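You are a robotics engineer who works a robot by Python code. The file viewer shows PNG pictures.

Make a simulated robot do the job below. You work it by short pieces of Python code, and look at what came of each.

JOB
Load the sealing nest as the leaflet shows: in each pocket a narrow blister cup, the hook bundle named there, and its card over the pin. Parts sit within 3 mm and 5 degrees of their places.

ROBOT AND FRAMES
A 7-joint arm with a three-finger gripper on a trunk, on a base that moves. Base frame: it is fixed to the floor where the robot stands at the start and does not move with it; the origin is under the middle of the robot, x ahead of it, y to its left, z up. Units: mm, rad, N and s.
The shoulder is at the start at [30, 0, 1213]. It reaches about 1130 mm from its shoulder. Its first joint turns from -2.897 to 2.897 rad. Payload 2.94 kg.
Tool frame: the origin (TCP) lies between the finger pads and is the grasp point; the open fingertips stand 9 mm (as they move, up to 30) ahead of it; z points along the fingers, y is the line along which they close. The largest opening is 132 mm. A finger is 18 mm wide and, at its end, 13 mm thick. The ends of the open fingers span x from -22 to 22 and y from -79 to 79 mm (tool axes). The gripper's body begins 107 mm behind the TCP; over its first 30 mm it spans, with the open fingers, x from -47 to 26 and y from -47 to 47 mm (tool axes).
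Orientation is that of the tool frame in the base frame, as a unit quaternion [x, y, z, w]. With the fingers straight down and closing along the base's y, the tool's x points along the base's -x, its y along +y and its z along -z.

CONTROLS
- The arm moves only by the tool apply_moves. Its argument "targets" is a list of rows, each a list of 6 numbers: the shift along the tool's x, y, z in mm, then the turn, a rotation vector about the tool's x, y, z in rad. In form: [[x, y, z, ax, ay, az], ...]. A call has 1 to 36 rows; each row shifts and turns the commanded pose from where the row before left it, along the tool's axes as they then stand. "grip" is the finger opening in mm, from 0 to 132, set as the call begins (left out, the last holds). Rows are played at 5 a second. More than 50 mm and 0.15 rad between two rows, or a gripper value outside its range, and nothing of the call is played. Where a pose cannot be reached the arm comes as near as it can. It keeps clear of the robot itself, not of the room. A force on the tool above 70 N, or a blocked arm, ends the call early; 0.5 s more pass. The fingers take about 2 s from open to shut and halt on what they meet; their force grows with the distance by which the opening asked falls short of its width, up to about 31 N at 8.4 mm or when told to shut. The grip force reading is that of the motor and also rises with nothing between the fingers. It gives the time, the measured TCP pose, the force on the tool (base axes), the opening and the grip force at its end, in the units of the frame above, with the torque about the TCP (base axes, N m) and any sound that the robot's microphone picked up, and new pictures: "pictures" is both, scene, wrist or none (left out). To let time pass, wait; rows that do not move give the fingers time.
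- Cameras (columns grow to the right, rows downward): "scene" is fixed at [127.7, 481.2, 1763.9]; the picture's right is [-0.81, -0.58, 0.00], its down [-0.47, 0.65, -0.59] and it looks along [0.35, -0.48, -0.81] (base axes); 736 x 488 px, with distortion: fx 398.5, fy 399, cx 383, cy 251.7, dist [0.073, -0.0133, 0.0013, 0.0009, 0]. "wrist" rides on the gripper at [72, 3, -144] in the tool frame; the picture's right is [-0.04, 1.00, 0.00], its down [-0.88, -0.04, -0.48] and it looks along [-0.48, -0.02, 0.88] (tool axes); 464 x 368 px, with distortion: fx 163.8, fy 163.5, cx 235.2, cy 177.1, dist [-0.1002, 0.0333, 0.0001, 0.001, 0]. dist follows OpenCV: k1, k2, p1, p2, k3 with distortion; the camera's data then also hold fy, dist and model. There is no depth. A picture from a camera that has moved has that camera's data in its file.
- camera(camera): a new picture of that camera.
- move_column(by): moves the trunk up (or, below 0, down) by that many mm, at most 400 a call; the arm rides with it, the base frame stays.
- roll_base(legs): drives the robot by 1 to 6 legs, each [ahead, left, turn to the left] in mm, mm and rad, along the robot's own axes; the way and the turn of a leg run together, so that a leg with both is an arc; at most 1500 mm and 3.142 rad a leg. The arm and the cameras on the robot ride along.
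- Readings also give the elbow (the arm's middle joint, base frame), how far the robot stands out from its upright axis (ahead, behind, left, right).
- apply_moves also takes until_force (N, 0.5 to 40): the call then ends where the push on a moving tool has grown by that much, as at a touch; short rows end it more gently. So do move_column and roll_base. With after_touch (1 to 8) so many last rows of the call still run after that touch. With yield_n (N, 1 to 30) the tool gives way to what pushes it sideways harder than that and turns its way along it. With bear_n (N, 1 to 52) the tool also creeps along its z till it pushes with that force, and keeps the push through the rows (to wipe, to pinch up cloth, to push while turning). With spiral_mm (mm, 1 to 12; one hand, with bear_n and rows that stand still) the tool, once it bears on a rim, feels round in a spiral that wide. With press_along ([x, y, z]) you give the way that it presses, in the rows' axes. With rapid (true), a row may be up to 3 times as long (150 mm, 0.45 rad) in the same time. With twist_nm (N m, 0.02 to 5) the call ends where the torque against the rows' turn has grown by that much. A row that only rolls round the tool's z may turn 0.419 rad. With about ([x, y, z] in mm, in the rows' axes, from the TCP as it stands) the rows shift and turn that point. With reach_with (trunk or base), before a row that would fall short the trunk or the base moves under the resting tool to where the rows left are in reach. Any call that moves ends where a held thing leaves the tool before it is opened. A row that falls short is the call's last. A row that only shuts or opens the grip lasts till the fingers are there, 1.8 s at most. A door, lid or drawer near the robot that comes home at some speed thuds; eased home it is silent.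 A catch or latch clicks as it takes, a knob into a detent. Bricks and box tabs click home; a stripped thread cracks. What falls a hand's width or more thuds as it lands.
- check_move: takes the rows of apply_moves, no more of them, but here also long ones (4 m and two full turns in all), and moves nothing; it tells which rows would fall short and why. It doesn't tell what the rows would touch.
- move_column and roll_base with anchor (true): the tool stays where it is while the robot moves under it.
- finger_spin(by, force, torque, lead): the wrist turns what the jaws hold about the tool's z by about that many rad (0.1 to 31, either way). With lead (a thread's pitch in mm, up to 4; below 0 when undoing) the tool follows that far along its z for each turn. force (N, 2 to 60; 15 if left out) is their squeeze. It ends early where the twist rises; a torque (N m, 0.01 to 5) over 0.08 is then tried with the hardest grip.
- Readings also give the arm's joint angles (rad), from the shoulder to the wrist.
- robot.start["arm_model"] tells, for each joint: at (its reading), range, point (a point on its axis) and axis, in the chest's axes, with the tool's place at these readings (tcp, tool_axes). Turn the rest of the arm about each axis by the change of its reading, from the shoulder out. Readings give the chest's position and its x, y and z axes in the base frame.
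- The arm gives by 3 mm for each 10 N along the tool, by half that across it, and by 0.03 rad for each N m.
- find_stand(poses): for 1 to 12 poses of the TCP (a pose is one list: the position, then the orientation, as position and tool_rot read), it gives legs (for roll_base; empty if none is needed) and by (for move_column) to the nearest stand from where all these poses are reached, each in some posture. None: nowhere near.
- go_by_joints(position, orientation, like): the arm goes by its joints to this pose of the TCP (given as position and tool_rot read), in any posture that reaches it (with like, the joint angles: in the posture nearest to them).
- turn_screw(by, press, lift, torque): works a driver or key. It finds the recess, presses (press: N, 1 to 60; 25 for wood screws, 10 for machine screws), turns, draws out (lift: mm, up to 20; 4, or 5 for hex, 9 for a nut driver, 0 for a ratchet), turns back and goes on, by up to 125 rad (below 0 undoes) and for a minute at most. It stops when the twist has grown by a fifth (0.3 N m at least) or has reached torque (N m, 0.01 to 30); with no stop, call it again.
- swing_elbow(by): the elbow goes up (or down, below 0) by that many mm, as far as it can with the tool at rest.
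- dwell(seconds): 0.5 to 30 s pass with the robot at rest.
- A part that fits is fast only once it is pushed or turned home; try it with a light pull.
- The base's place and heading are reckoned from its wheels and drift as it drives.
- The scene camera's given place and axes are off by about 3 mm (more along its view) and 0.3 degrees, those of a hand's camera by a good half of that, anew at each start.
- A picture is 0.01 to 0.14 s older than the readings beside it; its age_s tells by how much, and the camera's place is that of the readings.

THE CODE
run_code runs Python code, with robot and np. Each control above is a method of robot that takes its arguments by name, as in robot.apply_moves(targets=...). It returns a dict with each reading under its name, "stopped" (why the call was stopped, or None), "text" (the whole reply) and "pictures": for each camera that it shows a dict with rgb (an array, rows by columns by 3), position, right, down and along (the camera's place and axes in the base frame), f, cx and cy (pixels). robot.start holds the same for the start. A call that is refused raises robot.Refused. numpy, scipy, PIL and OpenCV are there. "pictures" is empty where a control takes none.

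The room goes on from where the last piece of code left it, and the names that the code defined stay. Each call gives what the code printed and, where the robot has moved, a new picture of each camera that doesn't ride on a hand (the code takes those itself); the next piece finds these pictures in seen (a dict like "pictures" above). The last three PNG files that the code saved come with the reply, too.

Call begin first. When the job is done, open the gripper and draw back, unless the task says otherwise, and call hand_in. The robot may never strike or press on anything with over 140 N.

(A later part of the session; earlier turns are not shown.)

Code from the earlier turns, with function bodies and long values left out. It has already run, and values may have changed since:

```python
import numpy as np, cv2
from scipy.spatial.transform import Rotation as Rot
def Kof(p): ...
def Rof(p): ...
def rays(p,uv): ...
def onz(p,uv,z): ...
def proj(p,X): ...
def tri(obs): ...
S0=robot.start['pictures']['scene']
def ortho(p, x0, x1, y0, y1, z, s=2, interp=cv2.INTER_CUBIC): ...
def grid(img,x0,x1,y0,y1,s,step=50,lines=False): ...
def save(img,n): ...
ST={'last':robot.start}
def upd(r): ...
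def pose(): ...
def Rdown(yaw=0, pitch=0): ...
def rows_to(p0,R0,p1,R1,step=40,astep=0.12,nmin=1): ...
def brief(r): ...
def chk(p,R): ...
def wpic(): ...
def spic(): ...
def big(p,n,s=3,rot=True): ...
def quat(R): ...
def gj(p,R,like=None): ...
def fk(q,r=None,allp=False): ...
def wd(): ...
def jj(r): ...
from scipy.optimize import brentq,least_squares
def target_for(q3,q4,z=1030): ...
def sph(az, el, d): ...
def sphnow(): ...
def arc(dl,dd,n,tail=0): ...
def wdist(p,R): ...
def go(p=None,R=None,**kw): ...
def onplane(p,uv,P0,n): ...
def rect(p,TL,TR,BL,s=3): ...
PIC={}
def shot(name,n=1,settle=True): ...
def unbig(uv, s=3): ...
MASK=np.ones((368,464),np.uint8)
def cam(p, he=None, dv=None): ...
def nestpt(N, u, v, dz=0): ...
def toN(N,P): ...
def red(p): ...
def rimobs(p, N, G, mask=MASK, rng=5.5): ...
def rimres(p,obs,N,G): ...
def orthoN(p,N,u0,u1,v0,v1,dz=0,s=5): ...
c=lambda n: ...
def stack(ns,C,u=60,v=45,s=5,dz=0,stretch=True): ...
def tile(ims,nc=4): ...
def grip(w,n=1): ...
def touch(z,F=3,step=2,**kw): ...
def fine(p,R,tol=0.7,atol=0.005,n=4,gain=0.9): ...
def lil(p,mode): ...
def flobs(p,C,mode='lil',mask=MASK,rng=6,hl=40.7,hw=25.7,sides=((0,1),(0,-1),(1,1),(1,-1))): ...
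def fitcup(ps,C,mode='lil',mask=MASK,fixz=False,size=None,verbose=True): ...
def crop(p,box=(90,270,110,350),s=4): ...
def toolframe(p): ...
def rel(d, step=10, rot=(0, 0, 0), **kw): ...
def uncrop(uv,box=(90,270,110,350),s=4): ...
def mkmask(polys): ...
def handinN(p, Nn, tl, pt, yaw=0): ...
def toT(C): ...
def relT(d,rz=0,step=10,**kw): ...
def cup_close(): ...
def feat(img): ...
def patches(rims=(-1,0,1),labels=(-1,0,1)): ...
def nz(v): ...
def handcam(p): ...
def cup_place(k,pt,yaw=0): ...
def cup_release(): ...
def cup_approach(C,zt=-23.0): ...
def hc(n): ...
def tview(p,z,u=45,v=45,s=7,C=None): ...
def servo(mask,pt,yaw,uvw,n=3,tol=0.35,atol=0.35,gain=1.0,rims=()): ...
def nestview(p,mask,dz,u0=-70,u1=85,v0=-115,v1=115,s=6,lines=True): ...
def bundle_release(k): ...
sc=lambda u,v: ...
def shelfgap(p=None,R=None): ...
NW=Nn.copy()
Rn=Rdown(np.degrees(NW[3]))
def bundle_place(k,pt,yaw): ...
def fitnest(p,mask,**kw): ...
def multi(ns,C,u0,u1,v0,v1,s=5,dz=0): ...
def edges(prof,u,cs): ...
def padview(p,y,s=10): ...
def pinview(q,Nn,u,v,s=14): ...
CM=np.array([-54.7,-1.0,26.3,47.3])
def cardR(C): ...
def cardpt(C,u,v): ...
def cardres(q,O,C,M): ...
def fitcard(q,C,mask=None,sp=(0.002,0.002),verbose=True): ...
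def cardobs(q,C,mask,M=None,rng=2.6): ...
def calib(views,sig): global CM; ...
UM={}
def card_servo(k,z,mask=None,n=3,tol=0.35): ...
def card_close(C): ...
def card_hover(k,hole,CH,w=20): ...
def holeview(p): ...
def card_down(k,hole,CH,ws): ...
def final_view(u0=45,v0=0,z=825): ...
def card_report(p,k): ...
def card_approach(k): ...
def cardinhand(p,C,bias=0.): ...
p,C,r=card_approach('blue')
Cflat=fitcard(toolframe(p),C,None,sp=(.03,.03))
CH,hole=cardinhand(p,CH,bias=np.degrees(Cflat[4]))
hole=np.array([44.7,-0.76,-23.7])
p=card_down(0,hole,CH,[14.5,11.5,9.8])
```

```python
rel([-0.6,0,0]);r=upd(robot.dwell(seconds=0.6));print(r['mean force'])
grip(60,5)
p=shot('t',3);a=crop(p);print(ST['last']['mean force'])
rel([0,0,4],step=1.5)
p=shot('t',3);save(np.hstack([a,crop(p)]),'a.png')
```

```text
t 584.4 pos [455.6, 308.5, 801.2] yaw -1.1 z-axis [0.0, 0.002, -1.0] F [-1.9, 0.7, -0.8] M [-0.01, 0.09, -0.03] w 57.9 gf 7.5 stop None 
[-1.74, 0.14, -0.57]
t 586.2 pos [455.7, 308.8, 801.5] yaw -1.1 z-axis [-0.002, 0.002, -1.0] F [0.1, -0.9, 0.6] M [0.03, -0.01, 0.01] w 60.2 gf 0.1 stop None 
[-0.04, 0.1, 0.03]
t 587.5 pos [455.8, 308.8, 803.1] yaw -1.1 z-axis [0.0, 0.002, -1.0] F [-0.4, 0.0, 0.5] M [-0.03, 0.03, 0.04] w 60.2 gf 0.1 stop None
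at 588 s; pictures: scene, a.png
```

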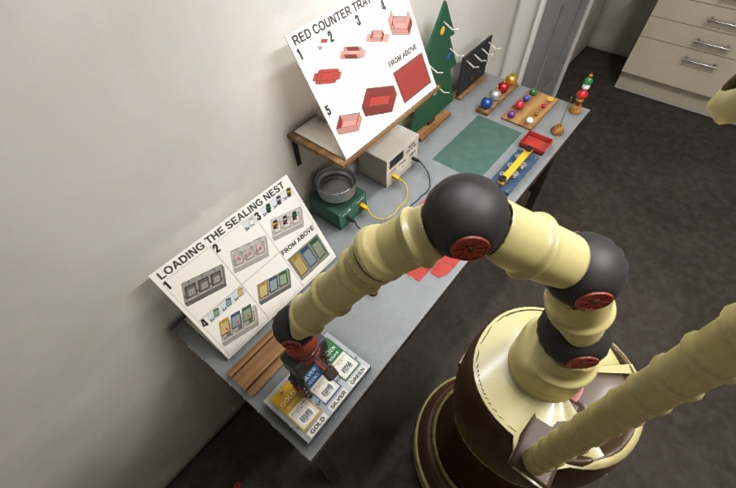

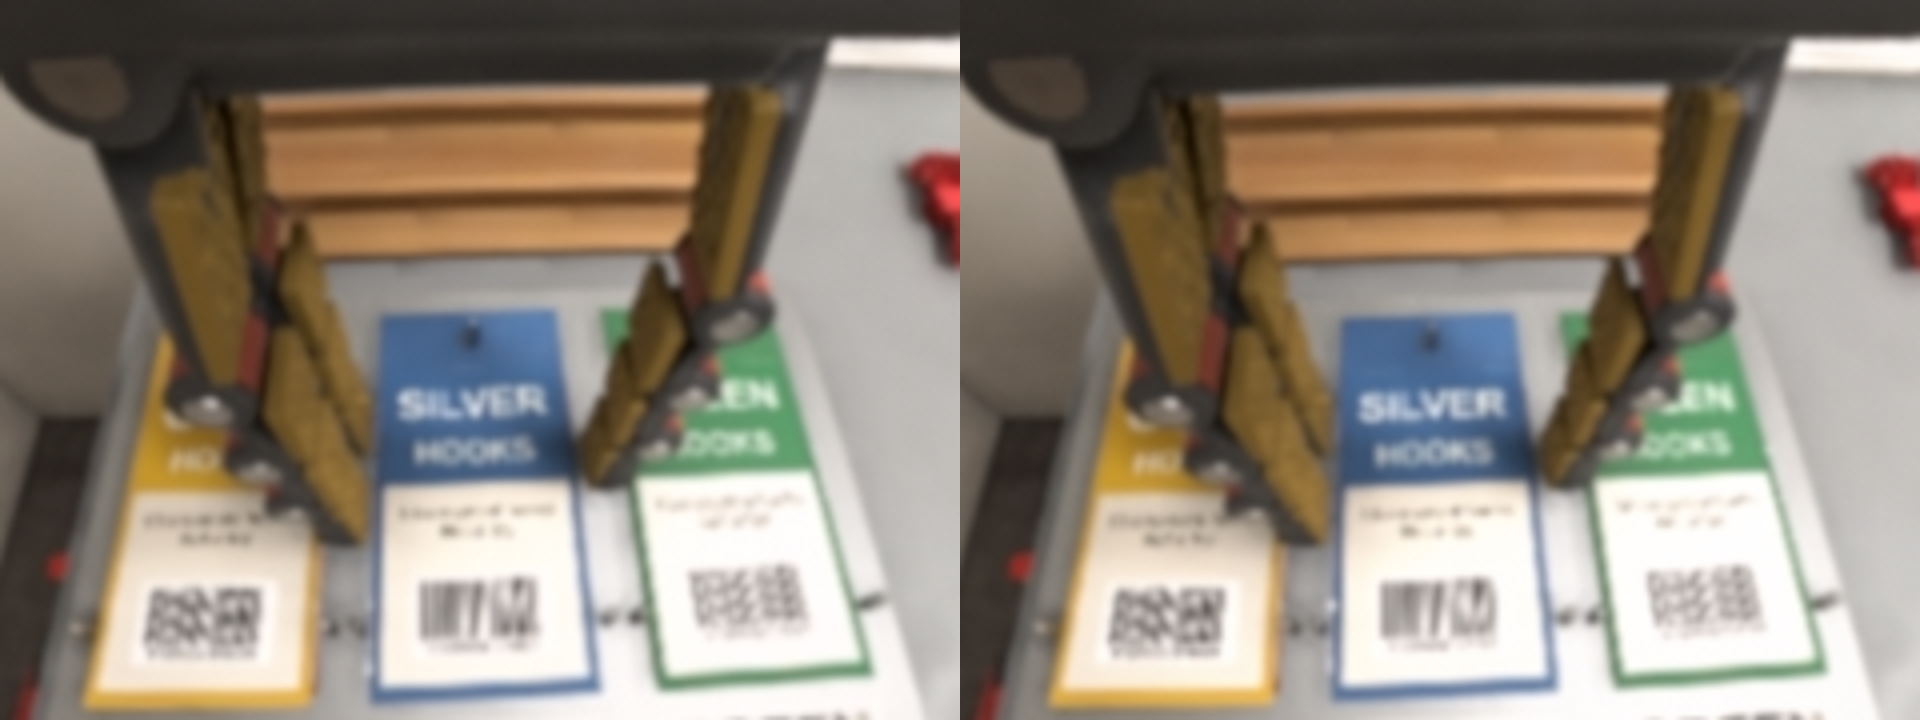

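```python
rel([0,0,25],step=5);grip(132,2)
p=final_view(85,0,850);PIC['f0']=p
save(nestview(p,MASK,3.5),'a.png')
for k in(1,0,-1): card_report(p,k)
p=final_view(45,0,825);PIC['f1']=p
for k in(1,0,-1): card_report(p,k)
go([470,130,850],Rdown(45),step=25)
go([460,120,805],Rdown(88),step=15);p=shot('f2',4);a=crop(p,(100,240,150,330),5)
go([520,100,850],Rdown(45),step=15)
go([480,120,810],Rdown(0),step=15);p=shot('f3',4);b=crop(p,(150,290,0,180),5)
save(np.hstack([a,b]),'b.png')
```

```text
t 589.4 pos [456.3, 307.8, 828.9] yaw -1.1 z-axis [0.0, 0.002, -1.0] F [0.9, 0.6, 0.6] M [-0.04, 0.03, -0.02] w 60.2 gf 0.1 stop None 
t 591.0 pos [456.2, 307.5, 828.4] yaw -1.1 z-axis [0.0, 0.002, -1.0] F [0.0, 1.1, 0.0] M [-0.01, 0.03, 0.01] w 131.5 gf 0.1 stop None 
t 591.9 pos [526.1, 307.4, 852.3] yaw -1.1 z-axis [-0.004, 0.002, -1.0] F [-0.2, 0.3, -0.8] M [-0.02, 0.0, 0.04] w 131.5 gf 0.1 stop None 
nest [441.05 309.05 768.82] yaw -1.31 tilt [-0.11 -0.04] patches 6 0 score 0.95
card 1 centre [12.03 72.46] h 2.7 hole [59.55 71.93] yaw -0.64 pitch,roll [ 0.59 -1.68]
card 0 centre [12.61  0.07] h 2.5 hole [60.1  -0.02] yaw -0.10 pitch,roll [-2.1   5.22]
card -1 centre [ 12.24 -70.71] h 3.4 hole [ 59.76 -70.21] yaw 0.61 pitch,roll [-0.18  2.37]
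t 593.3 pos [487.8, 305.6, 824.5] yaw -1.8 z-axis [0.004, -0.008, -1.0] F [-0.2, -0.7, 0.0] M [0.02, 0.02, 0.03] w 131.5 gf 0.1 stop None 
card 1 centre [12.17 73.01] h 1.6 hole [59.7  72.88] yaw -0.16 pitch,roll [ 0.1  -1.27]
card 0 centre [12.08  0.15] h 5.0 hole [59.55  0.08] yaw -0.08 pitch,roll [2.72 3.53]
card -1 centre [ 11.89 -71.37] h 4.0 hole [ 59.36 -71.31] yaw 0.07 pitch,roll [2.66 1.79]
t 595.8 pos [472.2, 128.6, 847.9] yaw 45.5 z-axis [0.001, 0.007, -1.0] F [-0.4, 0.2, 0.3] M [-0.01, -0.02, 0.02] w 131.5 gf 0.0 stop None 
t 597.7 pos [458.5, 120.5, 805.4] yaw 88.1 z-axis [0.003, -0.003, -1.0] F [-0.4, -1.0, 0.6] M [0.0, -0.07, -0.01] w 131.5 gf 0.0 stop None 
t 599.9 pos [521.7, 99.6, 849.7] yaw 44.9 z-axis [-0.004, 0.005, -1.0] F [0.1, -0.3, -0.2] M [-0.01, 0.02, 0.02] w 131.5 gf 0.0 stop None 
t 601.8 pos [479.8, 121.4, 809.1] yaw 0.2 z-axis [0.004, -0.006, -1.0] F [-2.0, -0.4, -0.3] M [-0.03, 0.01, -0.01] w 131.5 gf 0.0 stop None
at 602 s; pictures: scene, a.png, b.png
```

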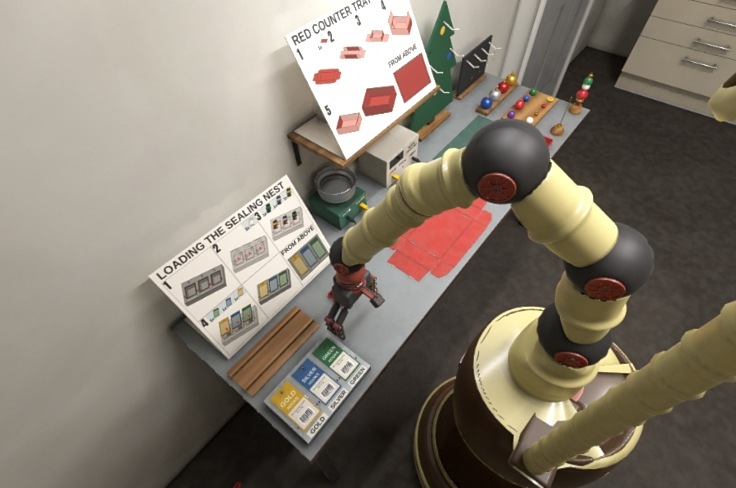

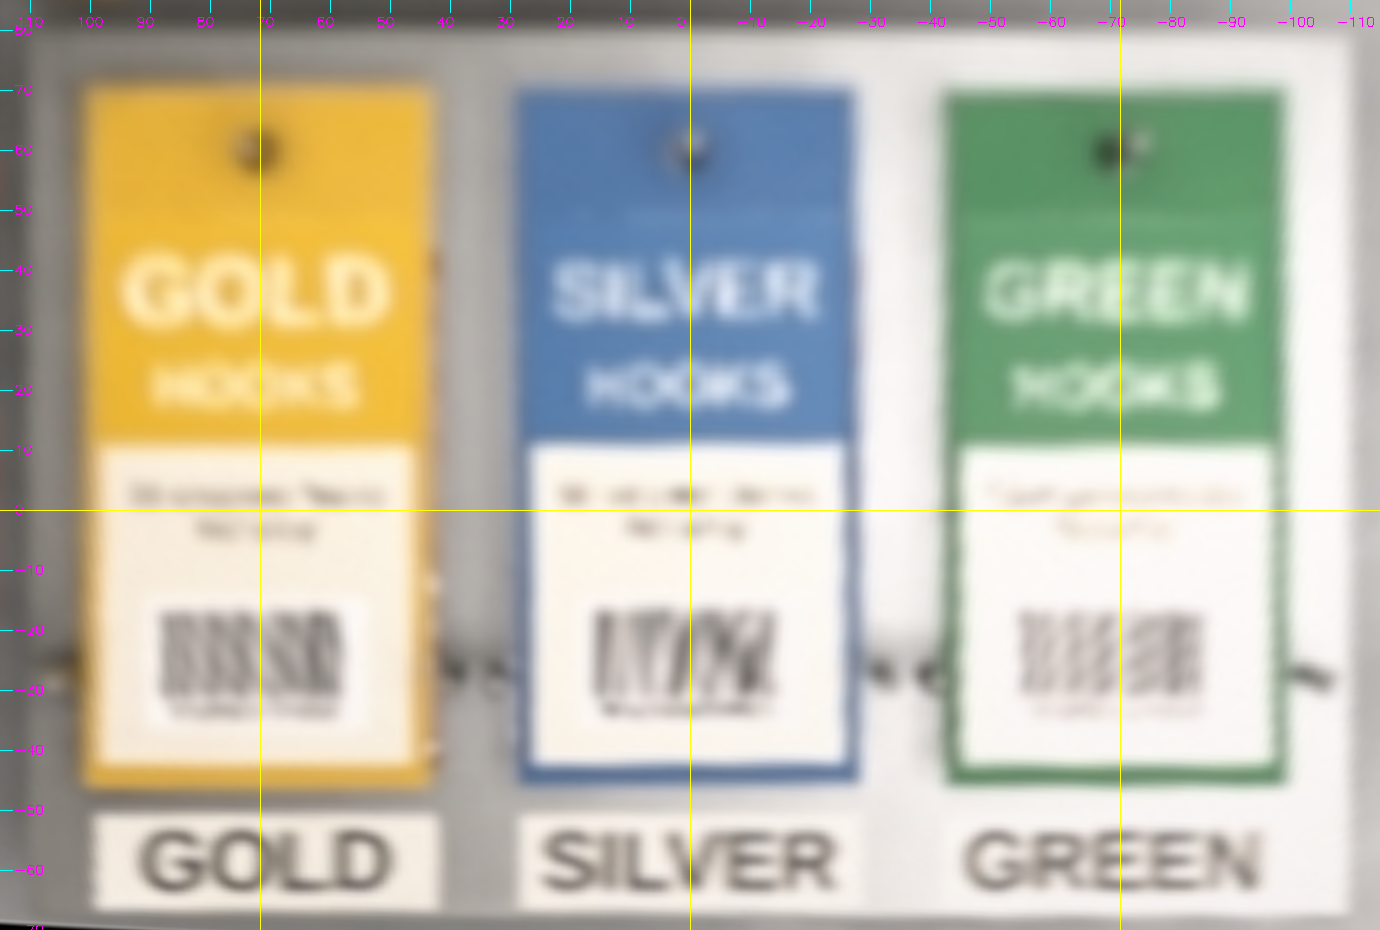

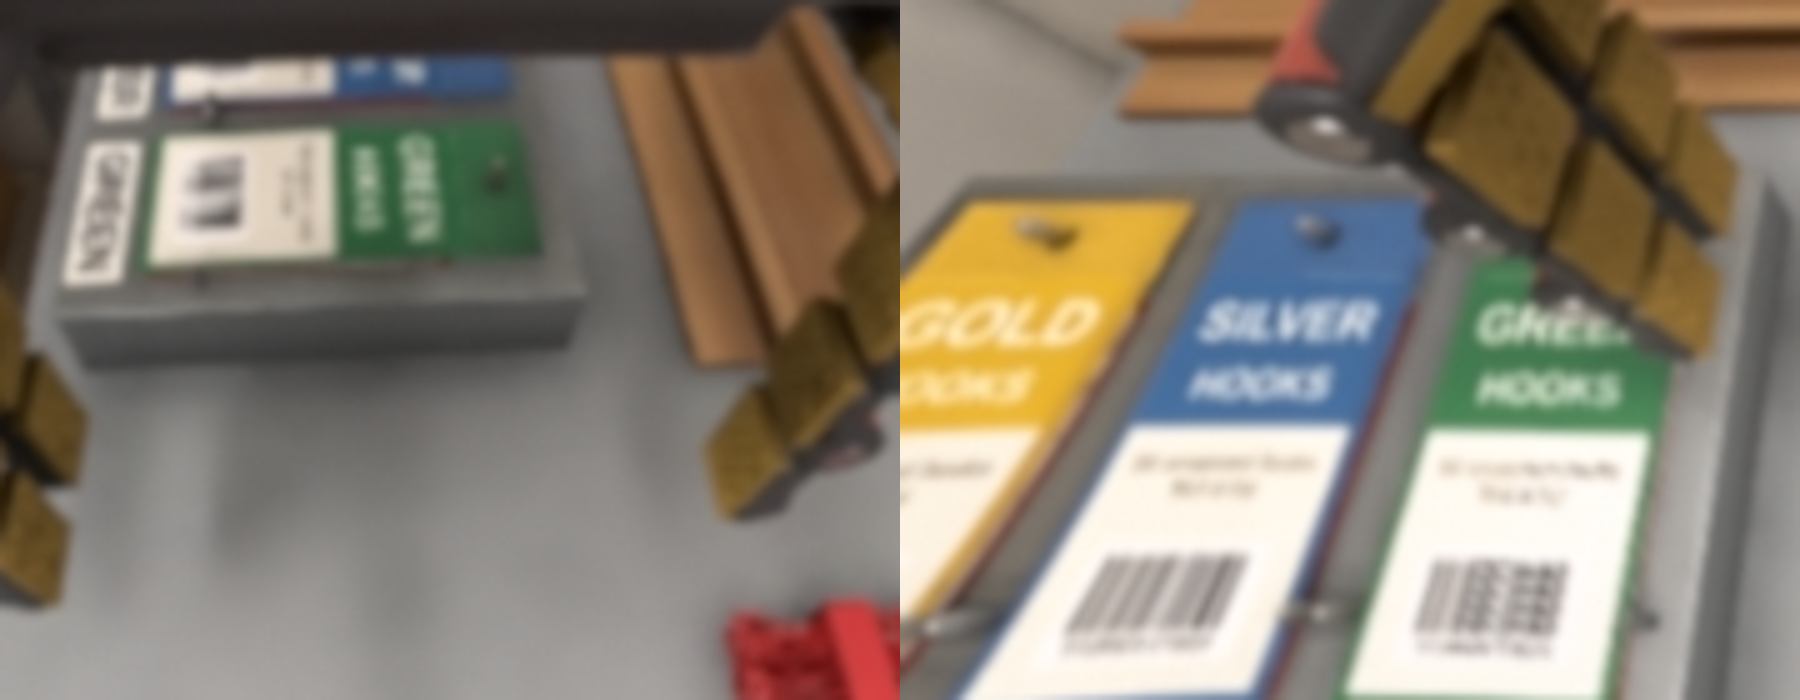

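```python
go([470,150,850],Rn,step=20,quiet=True)
for i,(u0,v0,z) in enumerate([(20,-100,830),(20,100,830),(-20,0,830)]):
    t=nestpt(NW,u0,v0);go([t[0],t[1],z],Rn,step=25,quiet=True);shot('f%d'%(4+i),4)
QS=[]
for n in('f0','f1','f4','f5','f6'):
    p=PIC[n]
    try: Nn,tl=fitnest(p,MASK,rims=(),verbose=False)
    except AssertionError: print('skip',n);continue
    q=cam(handcam(p),np.zeros(6),np.r_[0,0,0,tl,0]);Q=Rot.from_euler('z',-Nn[3]).as_matrix()
    q['position']=Q@(q['position']-Nn[:3]);q['right'],q['down'],q['along']=(Q@Rof(q)).T;QS.append(q)
for k in(1,0,-1):
    C=np.array([12.2,k*71.7,3,0,0,0.])
    for it in range(2):
        O=[[o for o in cardobs(q,C,MASK) if o[0]!=4] for q in QS]
        s=least_squares(lambda x:np.concatenate([cardres(q,o,x,CM)/.2 for q,o in zip(QS,O) if o]),C,loss='soft_l1',x_scale=[1,1,1,.02,.02,.02]);C=s.x
    print(k,C[:3]-[12.2,k*71.7,0],np.degrees(C[3:]),np.std(s.fun)*.2)
go([450,200,930],Rdown(0),quiet=True)
go([400,-200,980],Rdown(0),quiet=True)
go([250,-450,1005],Rdown(0))
s=spic();gA=S0['rgb'].astype(float);gB=s['rgb'].astype(float);gB*=np.median(gA[200:400,150:450])/np.median(gB[200:400,150:450])
D=np.clip(np.abs(gA-gB)*3,0,255).astype(np.uint8)
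save(cv2.resize(np.hstack([s['rgb'][:460,140:620],D[:460,140:620]]),None,fx=2,fy=2,interpolation=cv2.INTER_CUBIC),'a.png')
```

```text
1 [0.01 1.2  2.08] [-0.06 -0.67 -0.87] 0.27711228550052935
0 [0.07 0.59 3.33] [0.47 1.13 0.96] 0.23839526317079562
-1 [-0.11  0.42  2.7 ] [0.15 0.34 0.96] 0.1851334329053958
t 615.7 pos [253.3, -449.7, 1003.2] yaw -0.0 z-axis [0.0, -0.002, -1.0] F [0.1, -0.4, 0.0] M [-0.03, 0.01, -0.03] w 131.5 gf 0.0 stop None
at 616 s; pictures: scene, a.png
```

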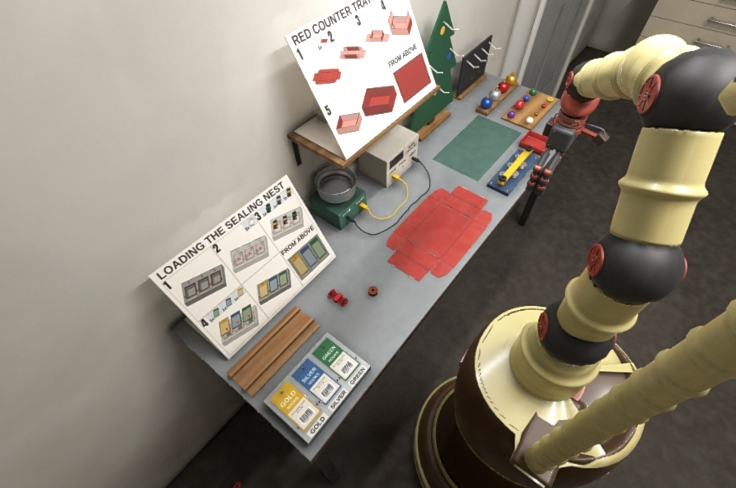

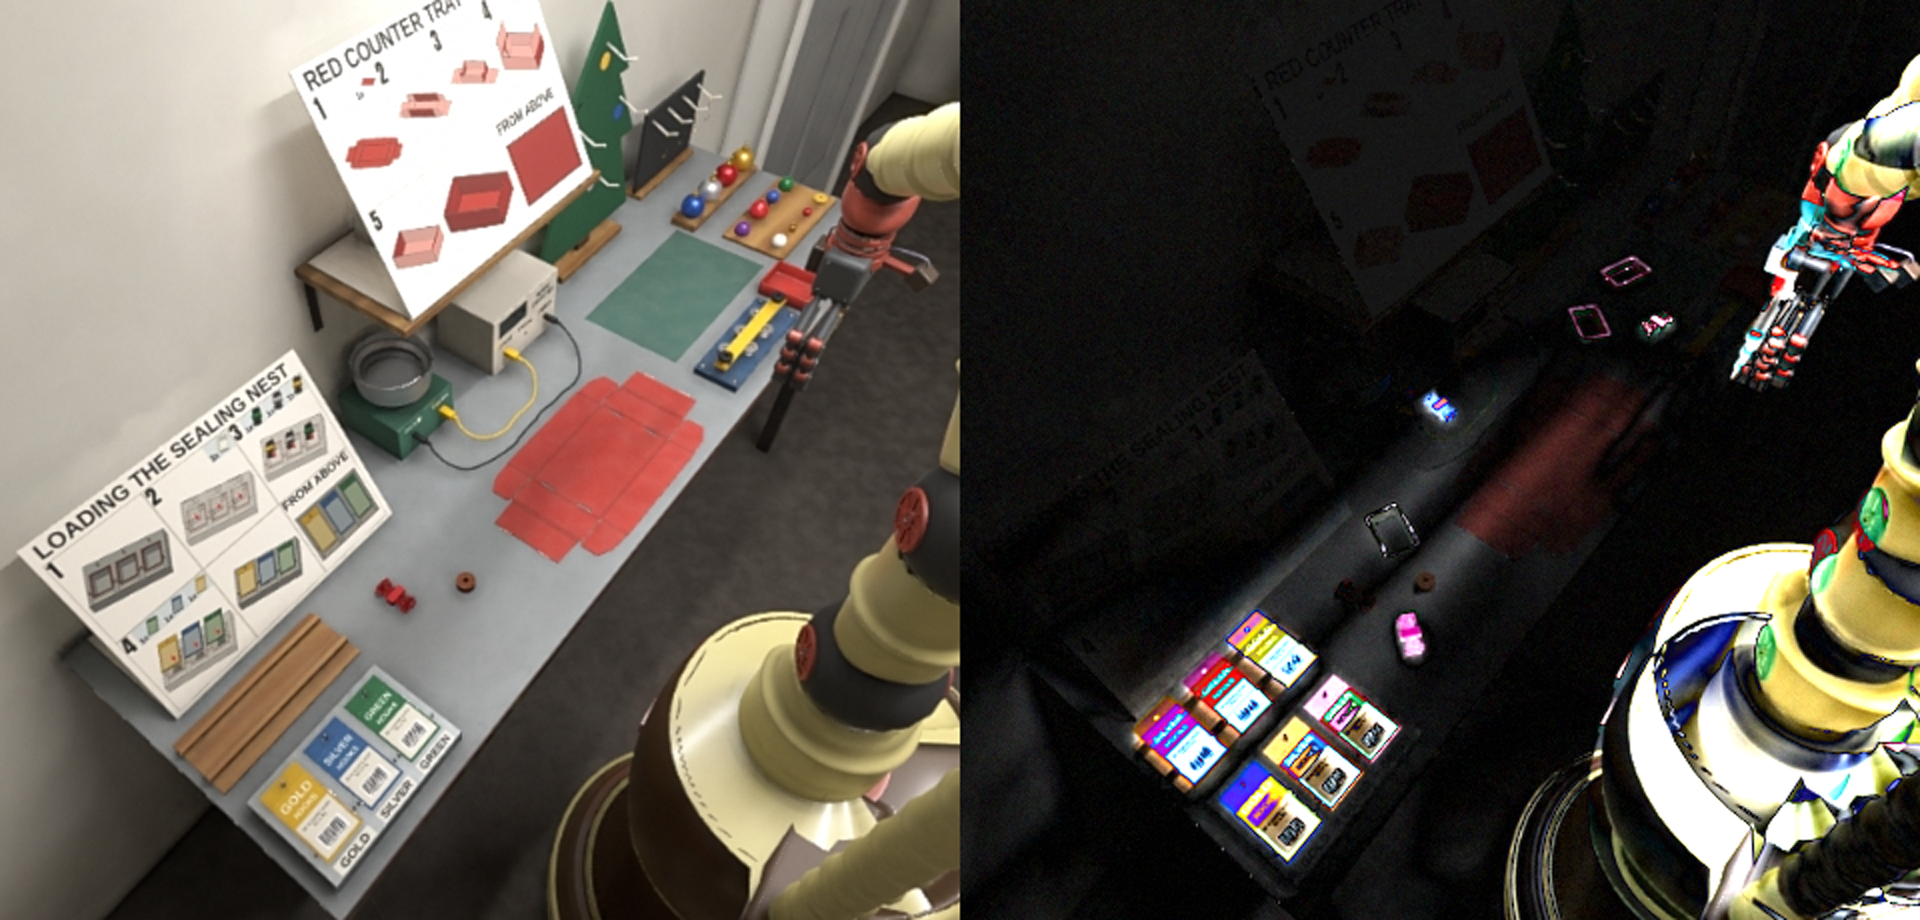

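Request:
hand_in()

```text
Handed in.
```

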